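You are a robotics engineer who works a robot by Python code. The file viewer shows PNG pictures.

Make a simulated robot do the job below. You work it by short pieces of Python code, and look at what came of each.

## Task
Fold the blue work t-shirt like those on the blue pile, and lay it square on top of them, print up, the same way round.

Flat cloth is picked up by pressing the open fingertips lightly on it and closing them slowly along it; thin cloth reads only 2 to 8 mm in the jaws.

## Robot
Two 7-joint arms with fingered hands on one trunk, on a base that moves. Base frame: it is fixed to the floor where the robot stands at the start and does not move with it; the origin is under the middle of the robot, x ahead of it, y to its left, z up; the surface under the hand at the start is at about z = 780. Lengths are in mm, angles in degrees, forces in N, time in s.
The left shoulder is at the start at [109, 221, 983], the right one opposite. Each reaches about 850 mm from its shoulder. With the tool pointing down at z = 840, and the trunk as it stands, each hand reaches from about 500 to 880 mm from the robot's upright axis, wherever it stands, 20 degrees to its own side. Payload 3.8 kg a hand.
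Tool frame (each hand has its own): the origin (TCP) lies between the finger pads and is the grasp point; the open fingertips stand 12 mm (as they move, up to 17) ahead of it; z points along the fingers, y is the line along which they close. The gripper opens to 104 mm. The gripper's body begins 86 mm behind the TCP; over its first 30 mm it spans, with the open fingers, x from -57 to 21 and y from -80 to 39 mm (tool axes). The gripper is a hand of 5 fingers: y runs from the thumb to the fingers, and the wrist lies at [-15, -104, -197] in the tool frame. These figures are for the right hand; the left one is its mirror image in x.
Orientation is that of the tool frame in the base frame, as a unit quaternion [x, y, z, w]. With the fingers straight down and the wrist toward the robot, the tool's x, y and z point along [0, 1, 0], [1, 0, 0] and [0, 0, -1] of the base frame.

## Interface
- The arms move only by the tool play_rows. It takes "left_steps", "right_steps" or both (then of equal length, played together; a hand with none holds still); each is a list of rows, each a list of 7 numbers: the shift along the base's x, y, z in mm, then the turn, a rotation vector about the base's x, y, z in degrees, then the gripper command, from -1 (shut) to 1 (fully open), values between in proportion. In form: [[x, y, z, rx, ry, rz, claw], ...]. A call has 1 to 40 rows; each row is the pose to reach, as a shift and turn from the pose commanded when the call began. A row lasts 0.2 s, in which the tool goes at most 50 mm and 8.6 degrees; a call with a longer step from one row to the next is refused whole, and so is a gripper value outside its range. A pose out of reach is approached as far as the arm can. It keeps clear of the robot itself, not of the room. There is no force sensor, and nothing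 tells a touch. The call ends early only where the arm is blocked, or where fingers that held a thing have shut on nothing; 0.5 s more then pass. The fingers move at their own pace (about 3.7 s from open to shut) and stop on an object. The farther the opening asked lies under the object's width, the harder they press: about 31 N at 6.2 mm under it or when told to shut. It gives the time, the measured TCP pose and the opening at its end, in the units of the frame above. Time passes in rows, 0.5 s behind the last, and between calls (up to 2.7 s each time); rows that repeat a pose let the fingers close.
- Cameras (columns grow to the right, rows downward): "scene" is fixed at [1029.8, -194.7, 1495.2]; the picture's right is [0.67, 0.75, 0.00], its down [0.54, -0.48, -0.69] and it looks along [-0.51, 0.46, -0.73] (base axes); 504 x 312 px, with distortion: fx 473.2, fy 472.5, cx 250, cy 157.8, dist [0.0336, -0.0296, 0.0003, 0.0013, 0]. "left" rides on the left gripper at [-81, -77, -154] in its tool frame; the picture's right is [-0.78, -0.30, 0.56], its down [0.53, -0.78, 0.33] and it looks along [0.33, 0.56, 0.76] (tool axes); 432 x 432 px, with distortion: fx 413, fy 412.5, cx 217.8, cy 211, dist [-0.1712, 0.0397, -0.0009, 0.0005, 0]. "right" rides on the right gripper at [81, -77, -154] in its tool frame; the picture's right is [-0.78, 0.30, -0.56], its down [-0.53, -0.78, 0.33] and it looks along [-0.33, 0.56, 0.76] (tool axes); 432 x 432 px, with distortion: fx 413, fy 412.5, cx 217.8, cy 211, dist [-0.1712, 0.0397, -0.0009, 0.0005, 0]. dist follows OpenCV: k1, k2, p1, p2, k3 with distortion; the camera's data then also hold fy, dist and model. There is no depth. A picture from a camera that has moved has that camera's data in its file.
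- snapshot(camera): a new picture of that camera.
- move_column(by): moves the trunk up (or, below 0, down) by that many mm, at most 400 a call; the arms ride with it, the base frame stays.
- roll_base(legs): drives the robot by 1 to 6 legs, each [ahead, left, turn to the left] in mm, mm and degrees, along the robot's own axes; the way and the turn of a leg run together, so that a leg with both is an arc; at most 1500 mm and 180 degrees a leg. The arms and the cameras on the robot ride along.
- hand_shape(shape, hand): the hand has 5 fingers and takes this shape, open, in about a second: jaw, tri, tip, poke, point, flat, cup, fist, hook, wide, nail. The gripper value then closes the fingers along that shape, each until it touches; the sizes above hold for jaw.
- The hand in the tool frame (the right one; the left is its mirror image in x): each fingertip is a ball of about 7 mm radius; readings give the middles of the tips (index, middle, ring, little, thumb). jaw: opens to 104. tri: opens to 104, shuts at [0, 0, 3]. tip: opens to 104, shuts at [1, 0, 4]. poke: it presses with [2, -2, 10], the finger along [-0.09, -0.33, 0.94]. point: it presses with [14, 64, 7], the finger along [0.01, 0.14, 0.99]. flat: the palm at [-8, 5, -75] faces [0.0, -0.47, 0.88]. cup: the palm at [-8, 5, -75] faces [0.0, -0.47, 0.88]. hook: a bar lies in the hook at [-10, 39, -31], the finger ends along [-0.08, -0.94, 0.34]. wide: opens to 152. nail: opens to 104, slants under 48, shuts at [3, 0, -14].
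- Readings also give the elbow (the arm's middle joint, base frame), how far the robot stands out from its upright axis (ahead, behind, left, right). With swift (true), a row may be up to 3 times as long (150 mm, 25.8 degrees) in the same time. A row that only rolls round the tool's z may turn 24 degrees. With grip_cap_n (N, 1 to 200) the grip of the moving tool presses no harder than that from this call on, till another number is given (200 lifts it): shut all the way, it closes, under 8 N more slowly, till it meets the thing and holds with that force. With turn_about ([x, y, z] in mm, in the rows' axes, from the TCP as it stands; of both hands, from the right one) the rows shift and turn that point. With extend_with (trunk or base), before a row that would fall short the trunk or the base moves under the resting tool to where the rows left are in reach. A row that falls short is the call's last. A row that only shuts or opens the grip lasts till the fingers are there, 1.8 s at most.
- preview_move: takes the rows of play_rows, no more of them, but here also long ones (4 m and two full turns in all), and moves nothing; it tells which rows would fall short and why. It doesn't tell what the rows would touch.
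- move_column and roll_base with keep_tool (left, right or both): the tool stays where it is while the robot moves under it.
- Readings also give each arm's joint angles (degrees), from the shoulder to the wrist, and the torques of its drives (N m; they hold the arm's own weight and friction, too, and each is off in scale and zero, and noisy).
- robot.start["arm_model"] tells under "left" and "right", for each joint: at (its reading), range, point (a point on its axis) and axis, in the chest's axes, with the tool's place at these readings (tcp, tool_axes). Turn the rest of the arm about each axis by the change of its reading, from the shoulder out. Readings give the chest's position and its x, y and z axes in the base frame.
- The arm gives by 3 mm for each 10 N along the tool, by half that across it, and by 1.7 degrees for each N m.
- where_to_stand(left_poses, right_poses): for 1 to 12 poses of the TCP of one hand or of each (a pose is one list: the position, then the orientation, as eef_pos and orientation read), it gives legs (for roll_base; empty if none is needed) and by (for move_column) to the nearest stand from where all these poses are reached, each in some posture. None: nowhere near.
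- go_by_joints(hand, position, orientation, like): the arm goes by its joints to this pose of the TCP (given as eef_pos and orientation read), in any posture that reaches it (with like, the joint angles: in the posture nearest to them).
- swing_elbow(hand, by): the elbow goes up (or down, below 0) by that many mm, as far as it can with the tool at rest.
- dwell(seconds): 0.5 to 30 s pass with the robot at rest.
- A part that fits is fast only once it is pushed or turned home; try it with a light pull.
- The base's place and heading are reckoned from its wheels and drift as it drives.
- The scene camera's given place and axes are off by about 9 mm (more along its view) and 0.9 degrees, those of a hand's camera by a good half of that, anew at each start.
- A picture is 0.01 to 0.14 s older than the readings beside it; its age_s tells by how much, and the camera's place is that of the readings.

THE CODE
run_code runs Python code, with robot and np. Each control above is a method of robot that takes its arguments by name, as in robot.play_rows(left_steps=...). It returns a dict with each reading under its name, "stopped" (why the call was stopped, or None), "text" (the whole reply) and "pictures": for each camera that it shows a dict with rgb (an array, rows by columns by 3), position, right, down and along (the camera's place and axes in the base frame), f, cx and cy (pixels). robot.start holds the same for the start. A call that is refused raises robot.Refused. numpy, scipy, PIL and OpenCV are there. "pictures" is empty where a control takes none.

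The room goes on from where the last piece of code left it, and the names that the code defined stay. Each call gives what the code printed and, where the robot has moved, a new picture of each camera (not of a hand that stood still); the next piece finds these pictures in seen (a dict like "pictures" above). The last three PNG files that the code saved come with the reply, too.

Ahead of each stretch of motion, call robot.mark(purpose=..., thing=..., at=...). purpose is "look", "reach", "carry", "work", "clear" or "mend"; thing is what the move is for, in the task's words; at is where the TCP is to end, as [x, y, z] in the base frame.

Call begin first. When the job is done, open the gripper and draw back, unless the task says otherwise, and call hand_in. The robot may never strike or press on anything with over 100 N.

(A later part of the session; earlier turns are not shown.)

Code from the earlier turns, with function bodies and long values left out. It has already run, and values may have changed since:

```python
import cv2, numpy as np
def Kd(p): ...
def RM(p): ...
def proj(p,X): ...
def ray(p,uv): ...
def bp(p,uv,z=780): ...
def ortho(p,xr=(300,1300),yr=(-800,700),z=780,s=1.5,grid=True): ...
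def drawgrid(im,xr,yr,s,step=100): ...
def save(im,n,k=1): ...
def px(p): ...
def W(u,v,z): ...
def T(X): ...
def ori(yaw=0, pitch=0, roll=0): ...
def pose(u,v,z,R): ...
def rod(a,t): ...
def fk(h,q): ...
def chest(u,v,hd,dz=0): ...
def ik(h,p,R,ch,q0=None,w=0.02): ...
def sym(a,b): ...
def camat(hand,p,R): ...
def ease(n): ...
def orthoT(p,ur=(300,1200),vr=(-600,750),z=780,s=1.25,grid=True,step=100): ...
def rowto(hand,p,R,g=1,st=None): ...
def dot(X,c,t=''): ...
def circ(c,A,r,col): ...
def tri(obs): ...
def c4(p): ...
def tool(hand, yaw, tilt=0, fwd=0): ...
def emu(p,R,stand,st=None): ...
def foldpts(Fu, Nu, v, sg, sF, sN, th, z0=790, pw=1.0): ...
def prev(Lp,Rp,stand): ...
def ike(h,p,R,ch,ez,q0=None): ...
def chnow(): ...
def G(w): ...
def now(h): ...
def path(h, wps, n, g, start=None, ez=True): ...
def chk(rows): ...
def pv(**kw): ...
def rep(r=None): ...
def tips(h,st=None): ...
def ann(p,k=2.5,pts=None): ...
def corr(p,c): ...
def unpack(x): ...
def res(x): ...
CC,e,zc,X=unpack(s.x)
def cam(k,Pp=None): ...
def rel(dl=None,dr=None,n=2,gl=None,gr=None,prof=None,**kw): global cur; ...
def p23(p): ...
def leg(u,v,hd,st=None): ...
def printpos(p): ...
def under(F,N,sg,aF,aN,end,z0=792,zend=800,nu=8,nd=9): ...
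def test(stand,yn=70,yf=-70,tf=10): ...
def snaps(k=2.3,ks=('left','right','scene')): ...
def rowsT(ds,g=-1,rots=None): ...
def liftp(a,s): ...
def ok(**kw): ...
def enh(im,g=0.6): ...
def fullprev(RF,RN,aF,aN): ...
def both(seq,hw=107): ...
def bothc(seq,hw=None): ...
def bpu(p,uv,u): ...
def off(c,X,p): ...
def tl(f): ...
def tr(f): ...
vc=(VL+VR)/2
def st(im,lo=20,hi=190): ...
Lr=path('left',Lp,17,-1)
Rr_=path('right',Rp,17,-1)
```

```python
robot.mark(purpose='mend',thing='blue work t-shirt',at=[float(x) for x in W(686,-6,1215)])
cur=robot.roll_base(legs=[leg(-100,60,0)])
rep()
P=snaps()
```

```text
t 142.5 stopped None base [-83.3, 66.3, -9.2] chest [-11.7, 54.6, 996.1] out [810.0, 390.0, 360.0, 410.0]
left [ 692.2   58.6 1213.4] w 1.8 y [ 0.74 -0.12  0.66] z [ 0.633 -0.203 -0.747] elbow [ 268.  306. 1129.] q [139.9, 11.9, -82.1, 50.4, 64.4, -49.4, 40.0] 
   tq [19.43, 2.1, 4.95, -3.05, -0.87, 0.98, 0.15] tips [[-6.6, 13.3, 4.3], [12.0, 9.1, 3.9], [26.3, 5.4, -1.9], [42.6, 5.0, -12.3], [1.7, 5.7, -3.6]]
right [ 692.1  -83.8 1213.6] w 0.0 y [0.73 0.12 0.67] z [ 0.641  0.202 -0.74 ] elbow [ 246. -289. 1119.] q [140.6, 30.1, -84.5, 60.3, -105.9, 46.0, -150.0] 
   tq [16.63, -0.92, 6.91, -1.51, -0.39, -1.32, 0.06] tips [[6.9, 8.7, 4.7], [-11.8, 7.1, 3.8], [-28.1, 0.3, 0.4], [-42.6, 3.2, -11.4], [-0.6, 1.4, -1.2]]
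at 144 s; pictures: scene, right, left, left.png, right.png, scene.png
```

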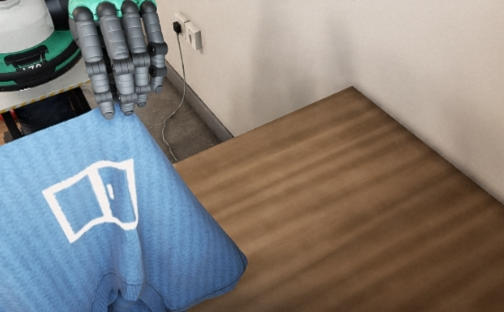

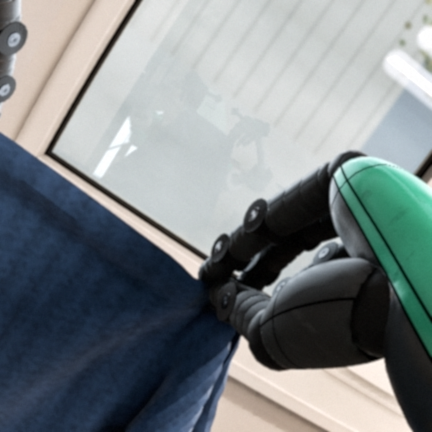

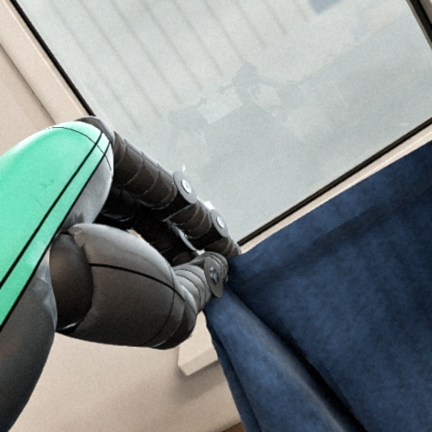

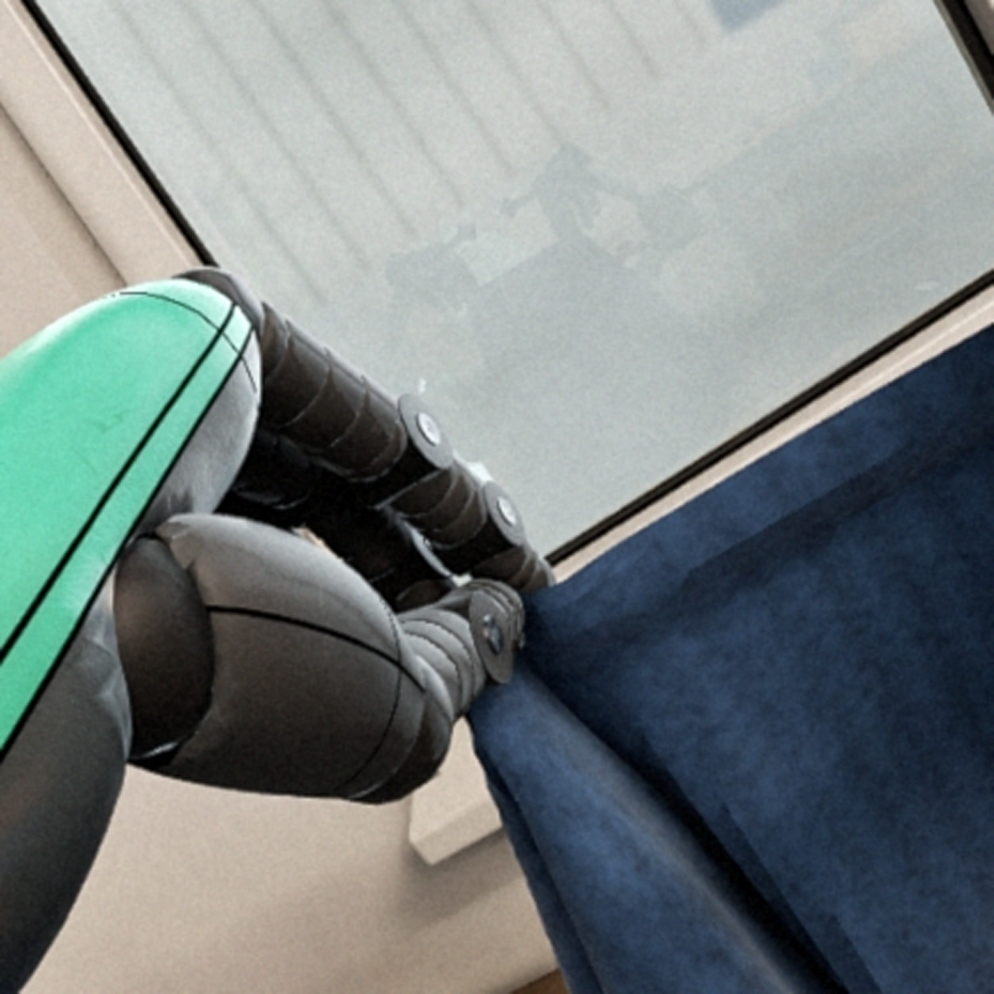

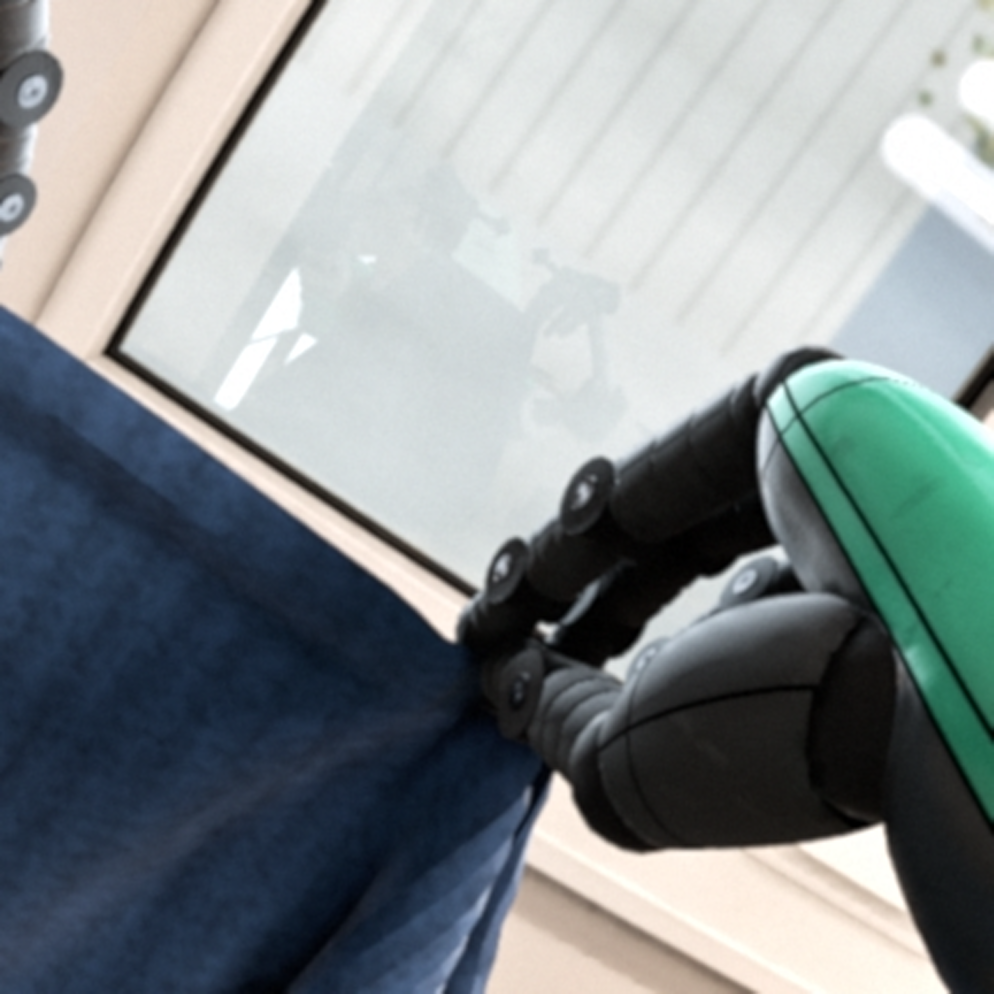

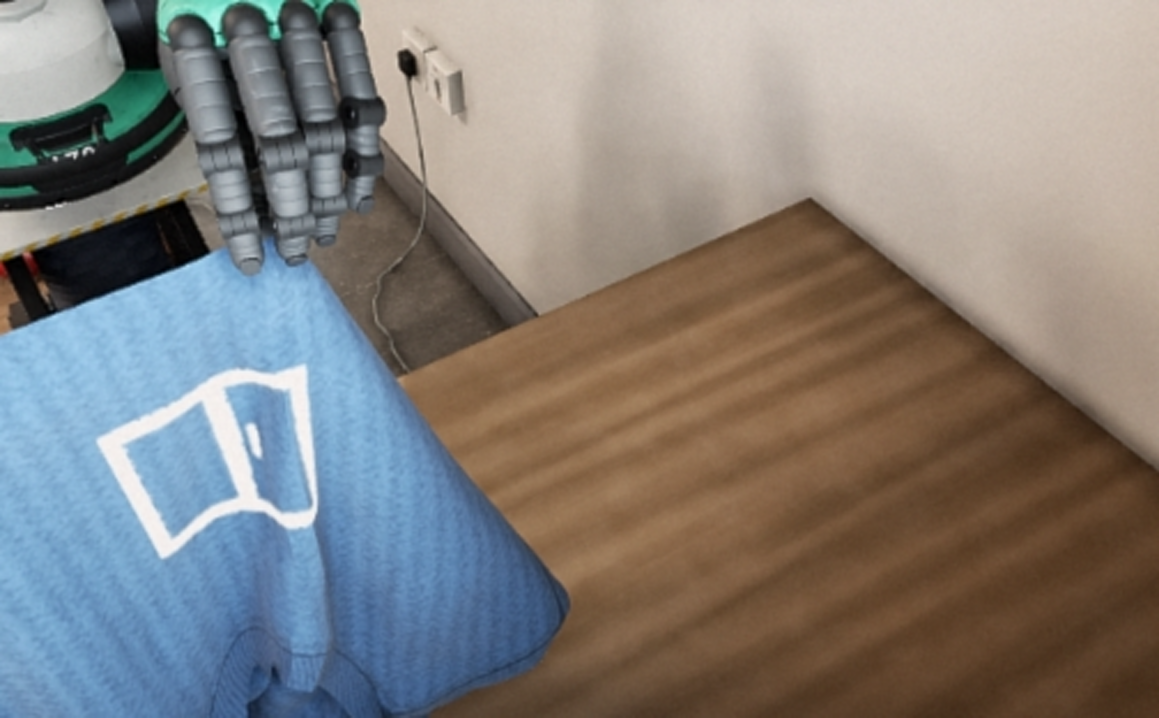

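```python
Lp,Rp=bothc([(560,90,1195,30),(440,171,1160,20)])
Lr=path('left',Lp,12,-1);Rr_=path('right',Rp,12,-1)
print(ok(left_steps=Lr,right_steps=Rr_))
Lp,Rp=bothc([(560,90,1195,30),(440,171,1160,20),(405,171,1082,15),(490,171,1076,18),(630,171,940,28),(765,171,812,38)])
print(ok(left_steps=path('left',Lp,36,-1),right_steps=path('right',Rp,36,-1)))
```

```text
every row is in reach [(33.0, 2.2), (33.0, 2.4)]
True
every row is in reach [(39.0, 1.9), (39.0, 1.9)]
True
at 145 s; pictures: scene
```

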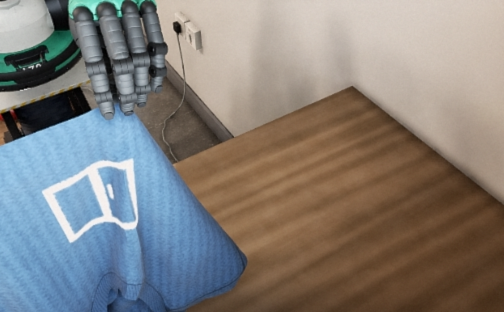

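```python
robot.mark(purpose='mend',thing='blue work t-shirt',at=[float(x) for x in W(440,171,1160)])
cur=robot.play_rows(left_steps=Lr,right_steps=Rr_)
rep()
P=snaps()
```

```text
t 148.8 stopped None base [-83.3, 66.1, -9.2] chest [-12.2, 55.5, 995.6] out [580.0, 390.0, 530.0, 380.0]
left [ 439.   243.5 1160.5] w 1.8 y [ 0.92 -0.18  0.35] z [ 0.323 -0.143 -0.935] elbow [ 148.  513. 1090.] q [146.6, 59.9, -72.3, 105.7, 89.8, -83.5, 40.0] 
   tq [10.64, -3.19, 5.21, -4.15, -0.82, 0.95, 0.18] tips [[-6.6, 13.3, 4.3], [12.0, 9.1, 3.9], [26.3, 5.4, -1.9], [42.6, 5.0, -12.3], [1.7, 5.7, -3.6]]
right [ 438.9  101.5 1161.3] w 0.0 y [0.92 0.19 0.34] z [ 0.319  0.14  -0.937] elbow [ 218. -254. 1177.] q [153.5, 22.8, -80.6, 92.9, -97.3, 82.7, -115.3] 
   tq [12.05, 1.67, 6.12, -5.0, -0.91, -0.57, 0.04] tips [[6.9, 8.7, 4.7], [-11.8, 7.1, 3.8], [-28.1, 0.3, 0.4], [-42.6, 3.2, -11.4], [-0.1, 2.5, -1.6]]
at 150 s; pictures: scene, right, left, left.png, right.png, scene.png
```

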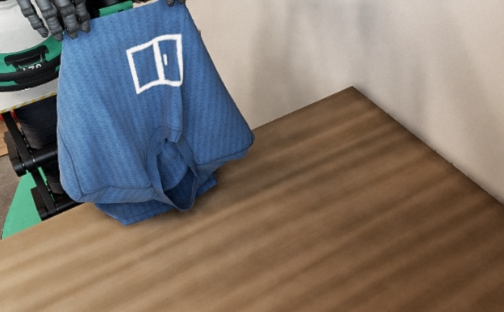

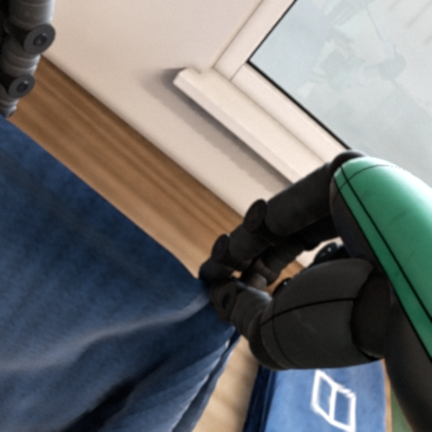

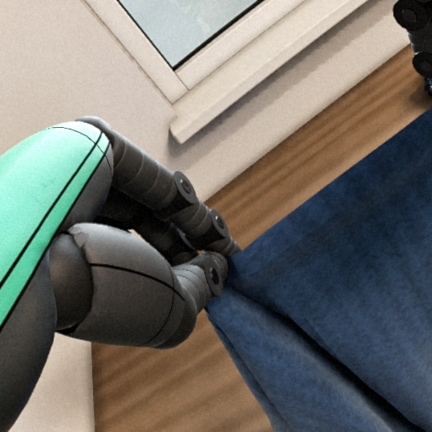

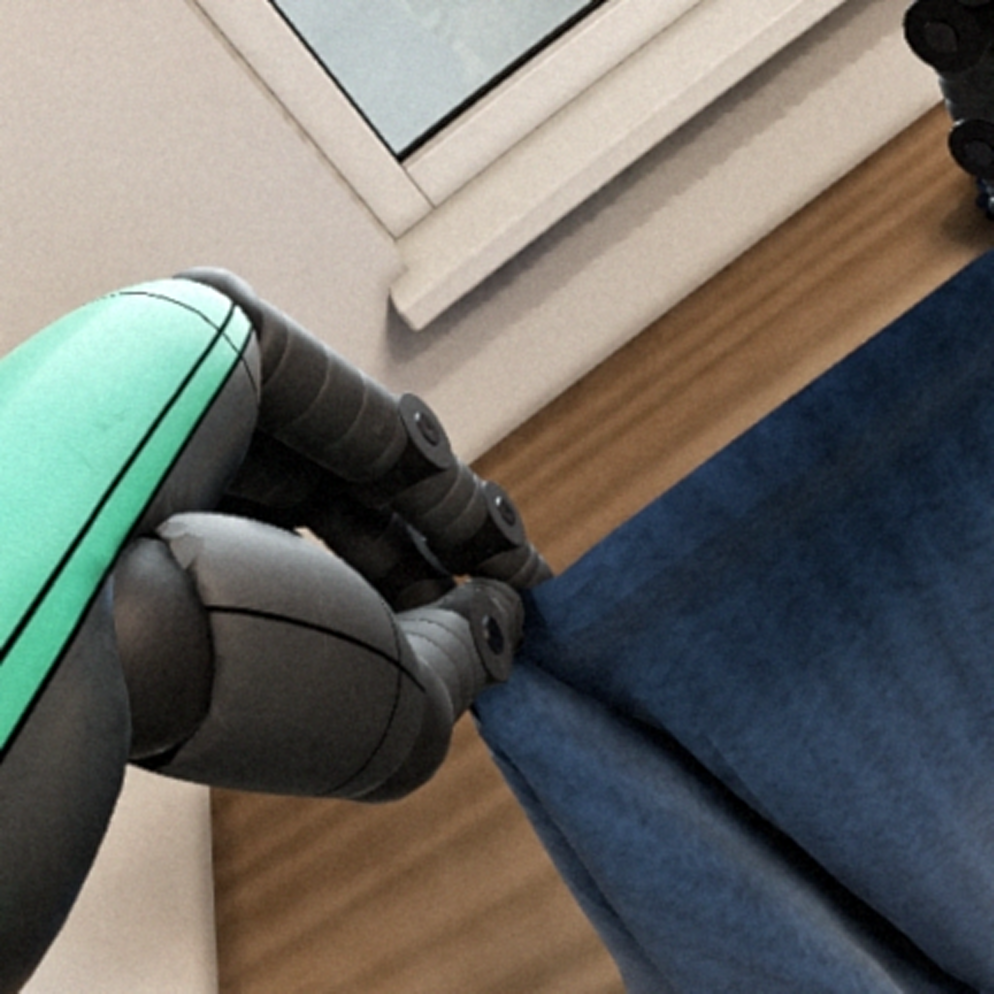

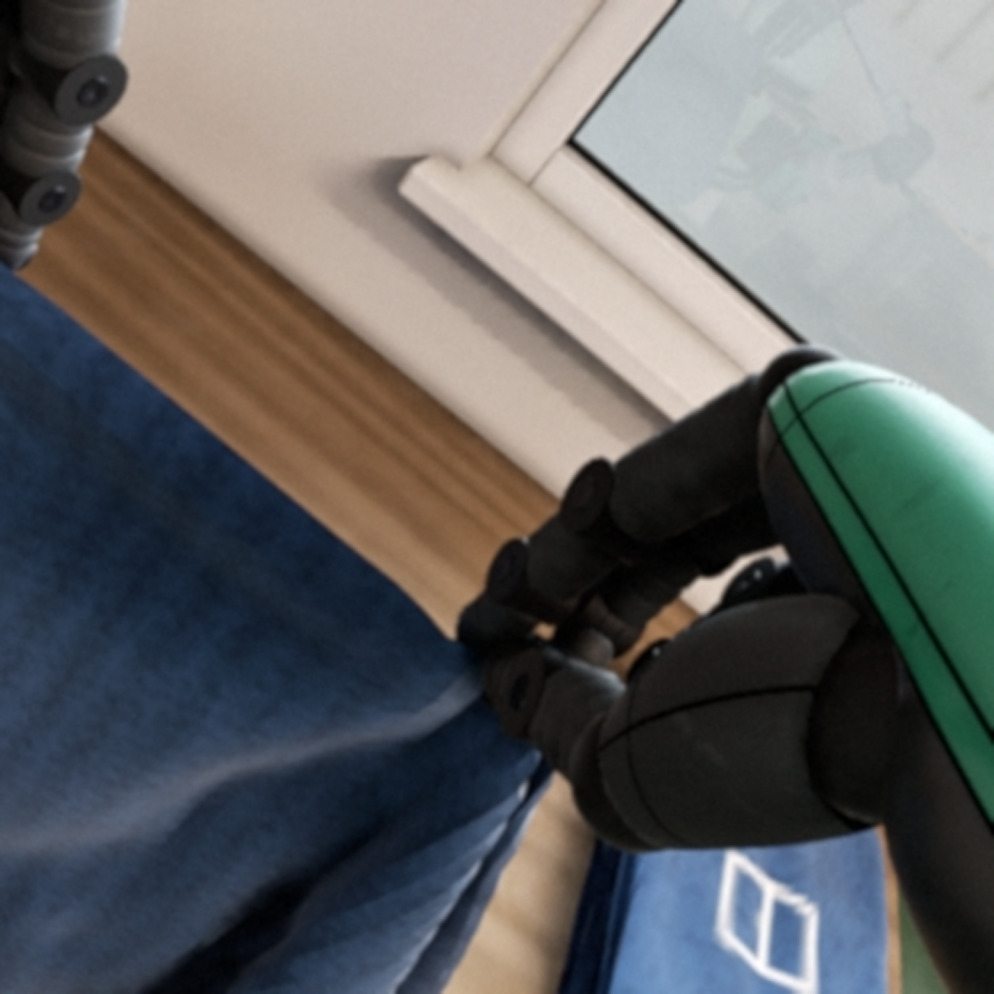

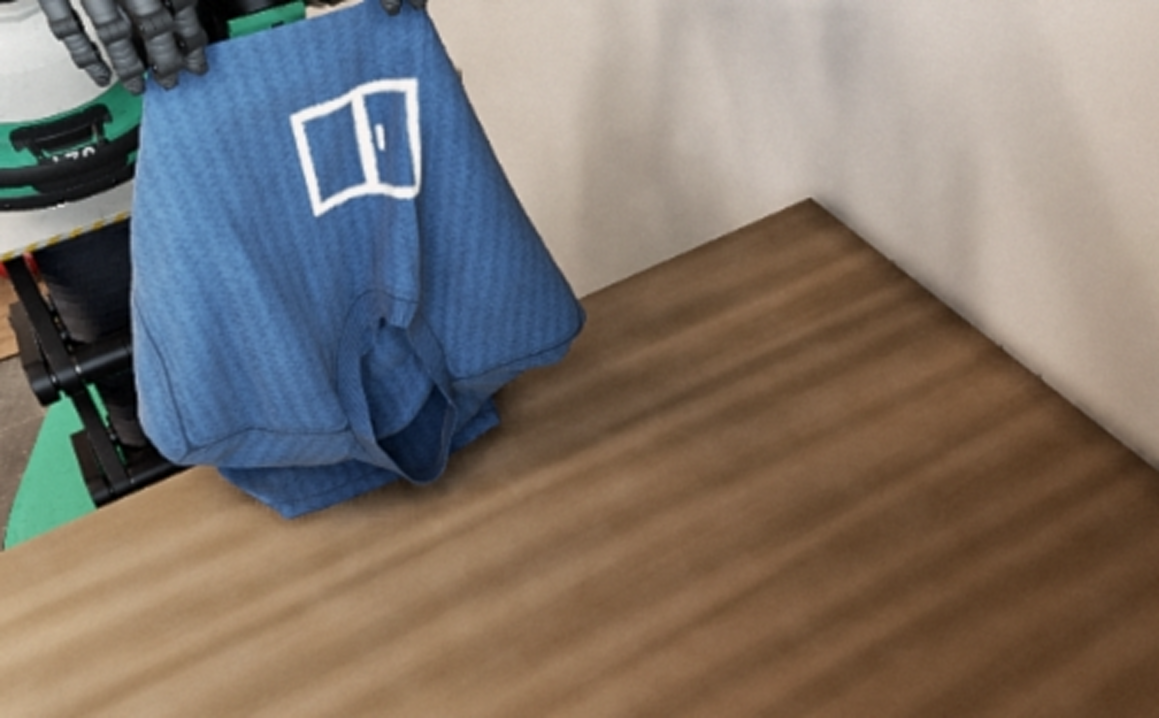

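```python
c=cam('scene',P)
pts=[(290,517),(218,468),(498,425),(420,485),(185,462),(582,320),(385,322),(142,85),(420,5)]
print(T(bp(c,p23(pts),783)).round(0))
for u in (440,470,500): print(u); print(bpu(c,p23(pts),u).round(0))
im=P['scene']['rgb'][0:260,30:290]
save(enh(im,0.8),'a.png',4)
```

```text
[[ 498.   70.  783.]
 [ 419.   40.  783.]
 [ 507.  259.  783.]
 [ 527.  172.  783.]
 [ 398.   20.  783.]
 [ 438.  392.  783.]
 [ 338.  235.  783.]
 [-187.  176.  783.]
 [-177.  544.  783.]]
440
[[ 440.   80.  707.]
 [ 440.   38.  807.]
 [ 440.  293.  695.]
 [ 440.  204.  664.]
 [ 440.   17.  829.]
 [ 440.  390.  785.]
 [ 440.  198.  885.]
 [ 440.   75. 1146.]
 [ 440.  260. 1143.]]
470
[[ 470.   75.  746.]
 [ 470.   35.  841.]
 [ 470.  278.  735.]
 [ 470.  193.  705.]
 [ 470.   15.  862.]
 [ 470.  370.  820.]
 [ 470.  187.  916.]
 [ 470.   70. 1164.]
 [ 470.  246. 1161.]]
500
[[ 500.   70.  785.]
 [ 500.   32.  875.]
 [ 500.  262.  774.]
 [ 500.  182.  746.]
 [ 500.   13.  895.]
 [ 500.  350.  855.]
 [ 500.  176.  946.]
 [ 500.   66. 1181.]
 [ 500.  232. 1178.]]
at 150 s; pictures: a.png
```

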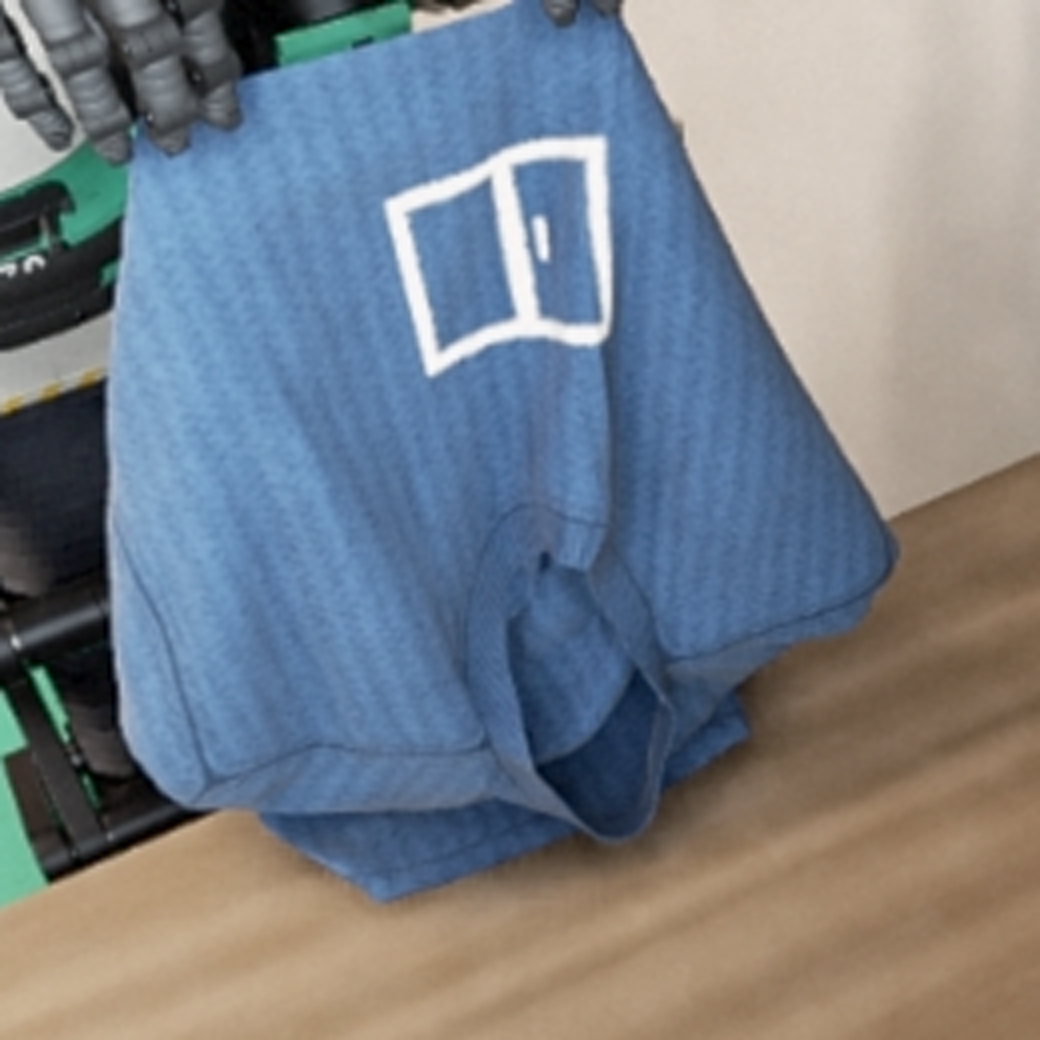

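```python
Lp,Rp=bothc([(440,171,1225,28)])
Lr=path('left',Lp,4,-1);Rr_=path('right',Rp,4,-1)
if ok(left_steps=Lr,right_steps=Rr_):
    robot.mark(purpose='mend',thing='blue work t-shirt',at=[float(x) for x in W(440,171,1225)])
    cur=robot.play_rows(left_steps=Lr,right_steps=Rr_)
    rep()
    P=snaps(ks=('scene',))
    save(enh(P['scene']['rgb'][0:260,30:290],0.8),'a.png',4)
```

```text
every row is in reach [(19.0, 2.3), (19.0, 2.4)]
t 151.5 stopped None base [-83.3, 66.1, -9.2] chest [-12.1, 55.5, 995.1] out [570.0, 390.0, 520.0, 370.0]
left [ 439.9  244.  1225.5] w 1.8 y [ 0.87 -0.17  0.46] z [ 0.438 -0.167 -0.883] elbow [ 150.  501. 1110.] q [151.5, 56.2, -71.1, 99.4, 87.7, -82.6, 38.3] 
   tq [9.85, -3.0, 4.85, -4.29, -0.85, 1.0, 0.14] tips [[-6.6, 13.3, 4.3], [12.0, 9.1, 3.9], [26.3, 5.4, -1.9], [42.6, 5.0, -12.3], [1.7, 5.7, -3.6]]
right [ 439.1   99.5 1225.5] w 0.0 y [0.87 0.17 0.47] z [ 0.444  0.169 -0.88 ] elbow [ 213. -247. 1185.] q [155.2, 21.2, -75.6, 88.2, -102.7, 83.7, -118.4] 
   tq [10.9, 2.03, 5.78, -4.49, -1.05, -0.71, 0.01] tips [[6.9, 8.7, 4.7], [-11.8, 7.1, 3.8], [-28.1, 0.3, 0.4], [-42.6, 3.2, -11.4], [-0.1, 2.5, -1.6]]
at 152 s; pictures: scene, right, left, scene.png, a.png
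```

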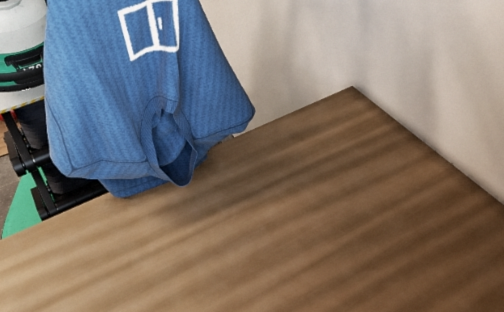

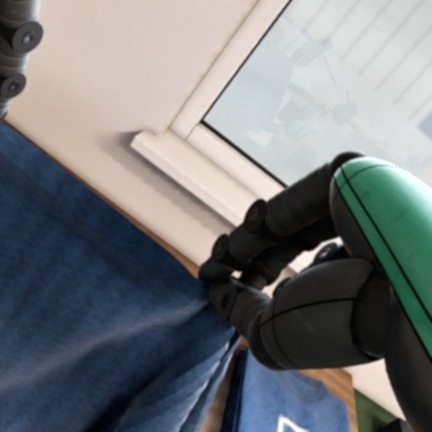

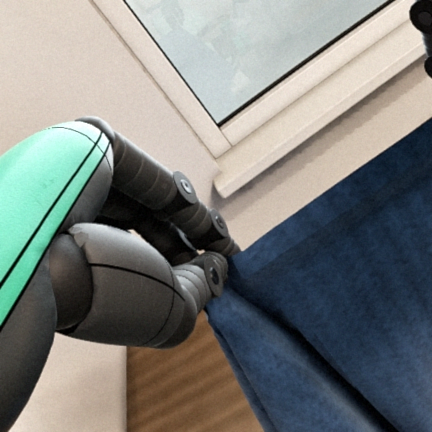

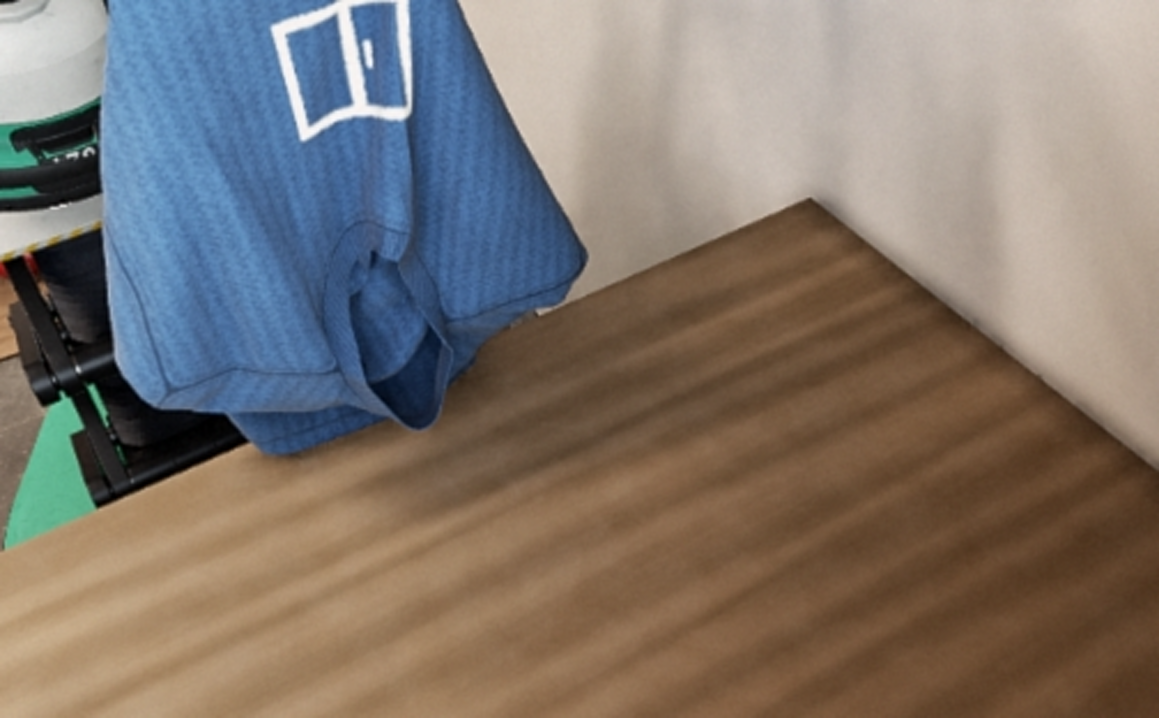

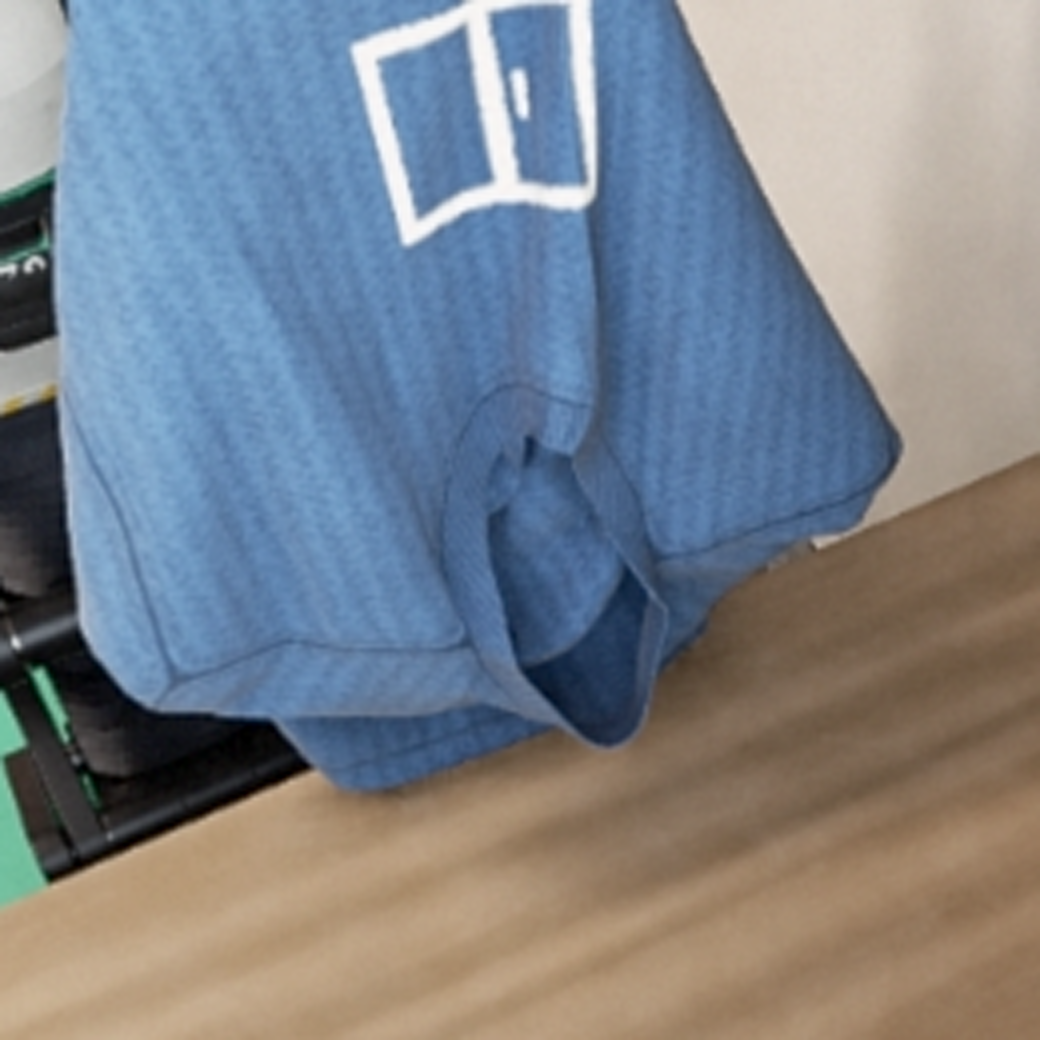

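```python
Lp,Rp=bothc([(520,175,1180,26),(600,180,1100,28),(650,183,1030,32)])
Lr=path('left',Lp,12,-1);Rr_=path('right',Rp,12,-1)
print(ok(left_steps=Lr,right_steps=Rr_))
Lp2,Rp2=bothc([(750,183,1030,32),(830,183,930,40),(880,183,860,48),(905,183,822,52)])
print(prev(Lp2,Rp2,(15,60,0)))
print(prev(Lp2,Rp2,(40,60,0)))
print(prev(Lp2,Rp2,(60,80,0)))
```

```text
every row is in reach [(31.0, 1.2), (31.0, 1.2)]
True
right hand would fall short: row 3, 4 (row 3: joint 3, 5 at its end (1 is at the shoulder); short by 12.0 mm and 2.0 degrees; another posture of the arm reaches the last pose; with extend_with the robot looks for a place from whic
right hand would fall short: row 3, 4 (row 3: joint 3, 5 at its end (1 is at the shoulder); short by 19.0 mm and 2.0 degrees; another posture of the arm reaches the last pose; with extend_with the robot looks for a place from whic
right hand would fall short: row 3, 4 (row 3: joint 5 at its end (1 is at the shoulder); short by 39.0 mm and 4.0 degrees; another posture of the arm reaches the last pose; with extend_with the robot looks for a place from which t
at 153 s; pictures: scene
```

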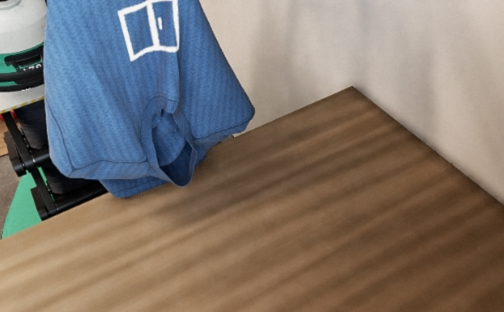

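```python
for st in [(40,60,0),(60,90,0),(80,90,0)]:
  for f in (20,30,38):
    Lp2,Rp2=bothc([(750,183,1030,30),(830,183,930,f),(880,183,860,f),(905,183,815,f)])
    print(st,f,prev(Lp2,Rp2,st)[:160])
```

```text
(40, 60, 0) 20 right hand would fall short: row 4 (row 4: the arm is stretched; short by 27.0 mm and 0.0 degrees; the last pose is in reach with the trunk moved by -50.0 mm; w
(40, 60, 0) 30 every row is in reach
(40, 60, 0) 38 every row is in reach
(60, 90, 0) 20 every row is in reach
(60, 90, 0) 30 every row is in reach
(60, 90, 0) 38 every row is in reach
(80, 90, 0) 20 every row is in reach
(80, 90, 0) 30 every row is in reach
(80, 90, 0) 38 every row is in reach
at 153 s; pictures: scene
```

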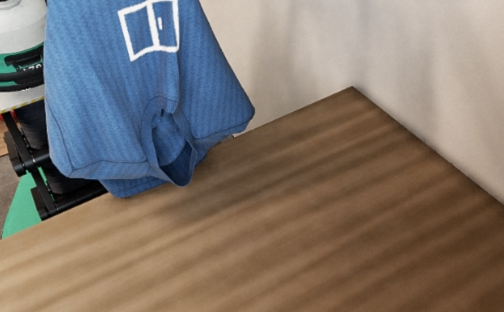

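```python
Lp,Rp=bothc([(510,171,1180,26),(585,171,1100,28),(625,171,1030,30)])
Lr=path('left',Lp,11,-1);Rr_=path('right',Rp,11,-1)
assert ok(left_steps=Lr,right_steps=Rr_)
robot.mark(purpose='mend',thing='blue work t-shirt',at=[float(x) for x in W(900,178,815)])
cur=robot.play_rows(left_steps=Lr,right_steps=Rr_)
P1=snaps(ks=('scene',));save(P1['scene']['rgb'],'a.png',2.3)
cur=robot.roll_base(legs=[leg(42,60,0)])
rep()
P=snaps(ks=('scene',))
```

```text
every row is in reach [(32.0, 0.6), (32.0, 0.6)]
t 158.3 stopped None base [49.3, 53.0, -9.3] chest [118.1, 43.1, 997.2] out [750.0, 360.0, 510.0, 360.0]
left [ 755.5  250.7 1031.4] w 1.8 y [ 0.85 -0.16  0.5 ] z [ 0.476 -0.167 -0.864] elbow [ 331.  505. 1038.] q [125.9, 54.9, -83.0, 95.6, 66.1, -49.9, 40.5] 
   tq [14.48, -0.35, 7.47, -2.25, -0.83, 1.03, 0.22] tips [[-6.6, 13.3, 4.3], [12.0, 9.1, 3.9], [26.3, 5.4, -1.9], [42.6, 5.0, -12.3], [1.7, 5.7, -3.6]]
right [ 756.   108.3 1030.9] w 0.0 y [0.85 0.16 0.5 ] z [ 0.473  0.165 -0.865] elbow [ 412. -234. 1088.] q [131.9, 20.5, -90.7, 83.2, -126.2, 58.3, -113.6] 
   tq [15.33, 1.76, 7.81, -2.46, -1.02, -0.56, 0.07] tips [[6.9, 8.7, 4.7], [-11.8, 7.1, 3.8], [-28.1, 0.3, 0.4], [-42.6, 3.2, -11.4], [-0.1, 2.5, -1.6]]
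at 158 s; pictures: scene, right, left, a.png, scene.png
```

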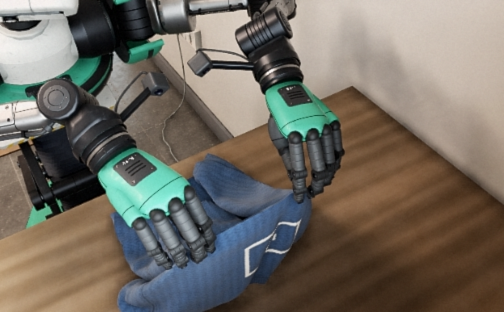

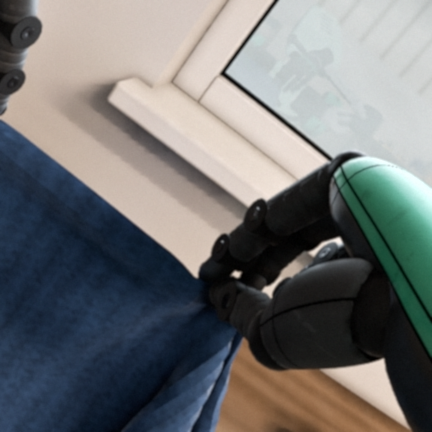

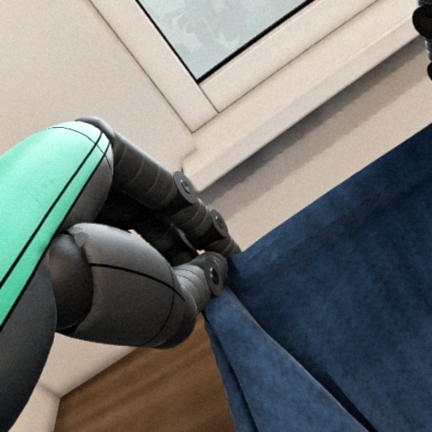

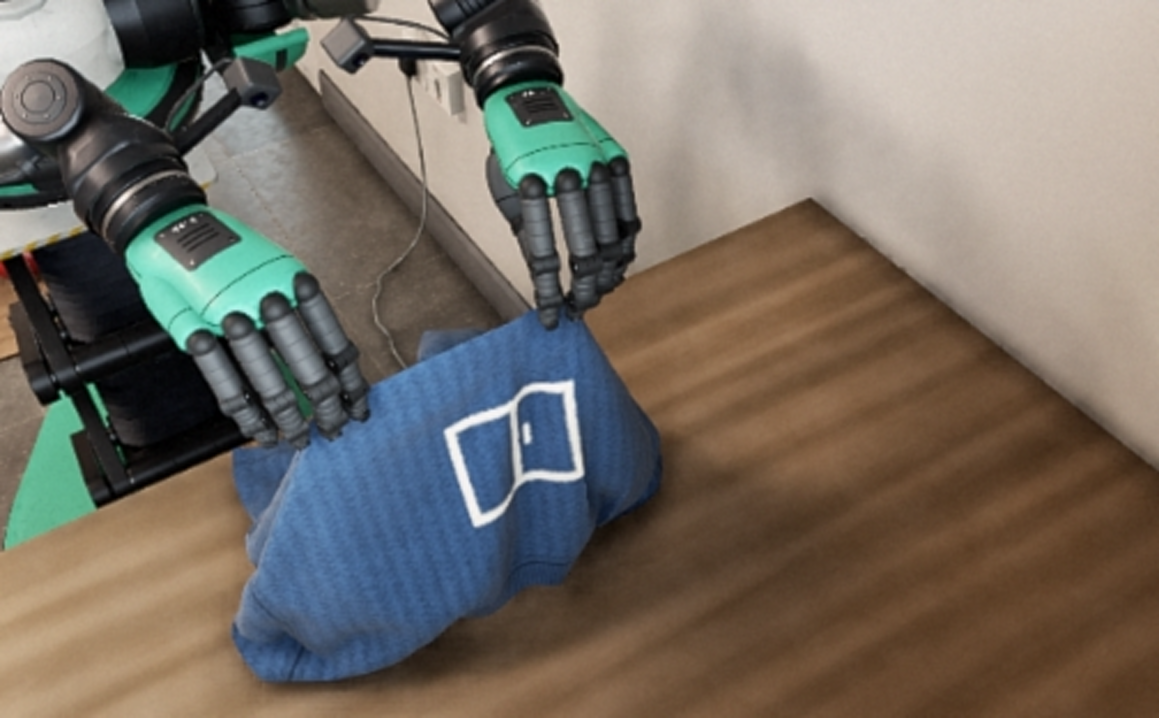

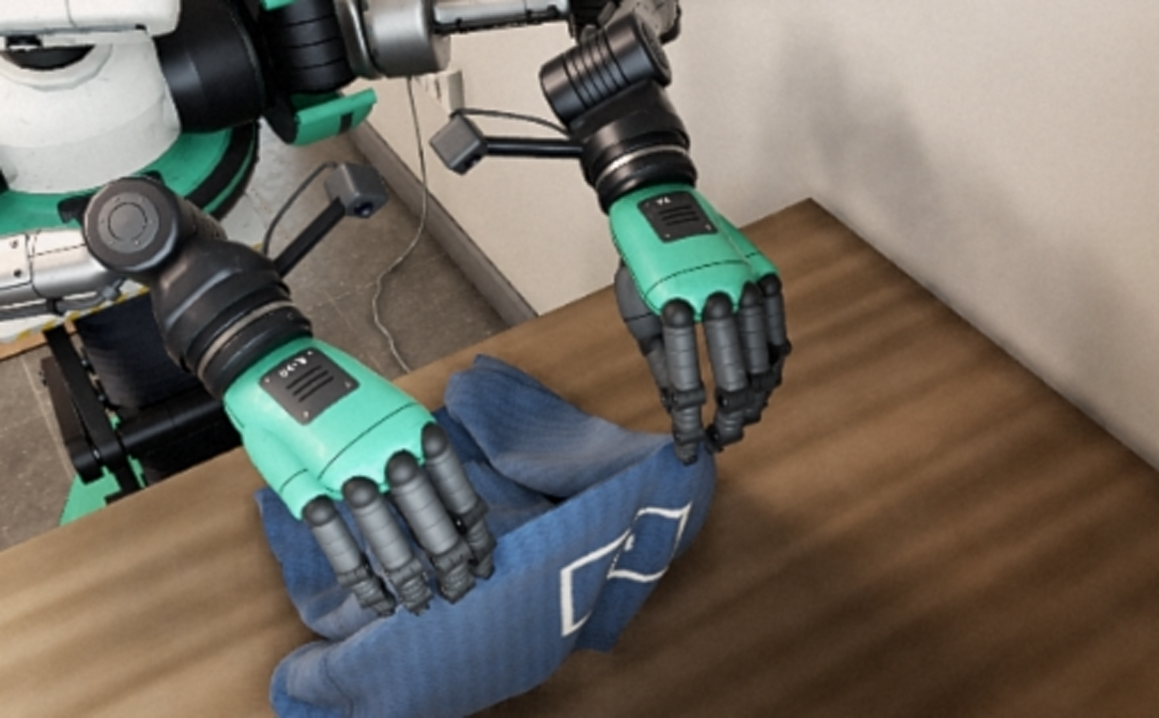

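```python
Lp,Rp=bothc([(825,179,935,32),(870,179,865,34),(892,179,818,34)])
Lr=path('left',Lp,11,-1);Rr_=path('right',Rp,11,-1)
assert ok(left_steps=Lr,right_steps=Rr_)
cur=robot.play_rows(left_steps=Lr,right_steps=Rr_)
rep()
P=snaps(ks=('scene',))
```

```text
every row is in reach [(28.0, 0.7), (28.0, 0.7)]
t 162.2 stopped None base [49.2, 52.9, -9.3] chest [118.9, 43.2, 996.7] out [890.0, 360.0, 430.0, 360.0]
left [893.3 250.  817.2] w 1.8 y [ 0.82 -0.15  0.55] z [ 0.526 -0.183 -0.83 ] elbow [400. 430. 955.] q [103.9, 35.8, -89.3, 61.3, 50.4, -17.5, 43.0] 
   tq [19.61, 1.42, 6.9, -1.18, -0.46, 0.81, 0.2] tips [[-6.6, 13.3, 4.3], [12.0, 9.1, 3.9], [26.3, 5.4, -1.9], [42.6, 5.0, -12.3], [1.7, 5.7, -3.6]]
right [894.1 107.1 816.9] w 0.0 y [0.82 0.15 0.56] z [ 0.53   0.186 -0.827] elbow [ 441. -148.  965.] q [107.8, 3.5, -98.9, 43.9, -149.1, 27.2, -105.6] 
   tq [19.06, 0.2, 5.66, -1.44, -0.68, -0.26, 0.04] tips [[6.9, 8.7, 4.7], [-11.8, 7.1, 3.8], [-28.1, 0.3, 0.4], [-42.6, 3.2, -11.4], [0.3, 1.2, -1.4]]
at 162 s; pictures: scene, right, left, scene.png
```

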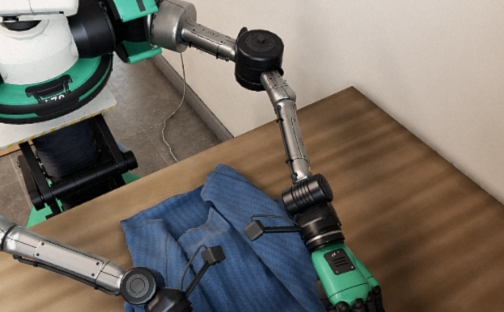

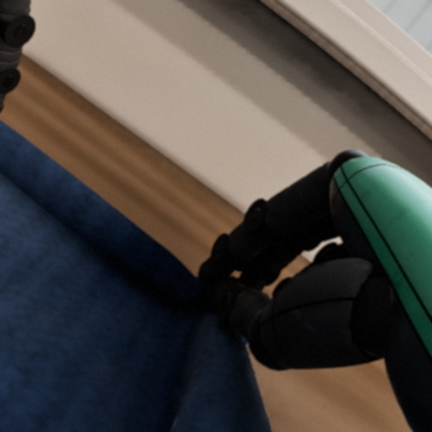

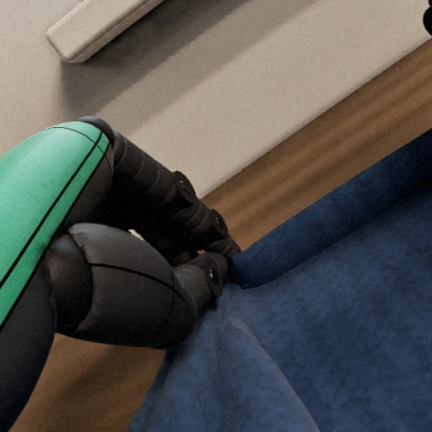

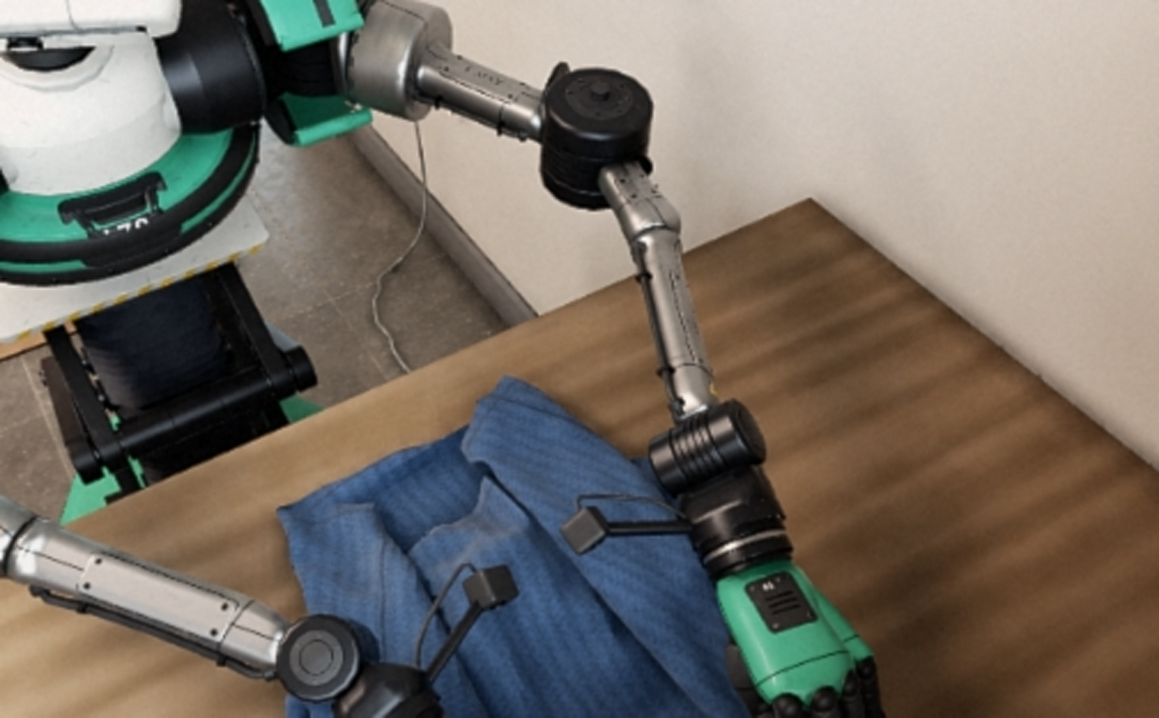

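```python
robot.mark(purpose='clear',thing='blue work t-shirt',at=[float(x) for x in W(600,400,1040)])
rel((0,0,8),(0,0,8),n=4,gl=[G(15),G(30),G(45),G(52)],gr=[G(15),G(30),G(45),G(52)])
Lp=[(W(880,255,900),tl(25)),(W(720,350,1020),tl(8)),(W(600,400,1040),tl(0))]
Rp=[(W(880,102,900),tr(25)),(W(720,10,1020),tr(8)),(W(600,-40,1040),tr(0))]
Lr=path('left',Lp,14,G(52));Rr_=path('right',Rp,14,G(52))
if ok(left_steps=Lr,right_steps=Rr_):
    cur=robot.play_rows(left_steps=Lr,right_steps=Rr_)
rep()
P=snaps()
```

```text
every row is in reach [(43.0, 3.1), (43.0, 3.2)]
t 167.9 stopped None base [49.2, 53.0, -9.3] chest [118.5, 43.2, 996.7] out [630.0, 360.0, 550.0, 480.0]
left [ 598.9  399.6 1040.5] w 51.5 y [ 0.97 -0.22  0.01] z [-0.006 -0.069 -0.998] elbow [ 249.  550. 1048.] q [141.4, 71.2, -84.6, 94.0, 98.5, -86.3, 14.2] 
   tq [10.67, -5.27, 6.23, -2.15, -0.24, 0.94, 0.23] tips [[-6.0, 33.0, 3.7], [11.0, 32.7, 4.1], [27.0, 34.0, -0.2], [41.5, 35.6, -12.0], [-0.4, -34.6, 3.1]]
right [ 599.5  -40.5 1040.5] w 49.7 y [ 0.97  0.23 -0.  ] z [-0.017  0.072 -0.997] elbow [ 343. -345. 1099.] q [140.3, 45.1, -83.3, 100.7, -87.3, 84.1, -133.1] 
   tq [12.22, -1.56, 7.3, -3.2, -0.55, -0.75, 0.03] tips [[6.5, 31.6, 4.0], [-11.0, 33.1, 4.2], [-27.4, 32.7, -0.3], [-42.8, 36.5, -11.7], [0.1, -33.9, 3.1]]
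at 168 s; pictures: scene, right, left, left.png, right.png, scene.png
```

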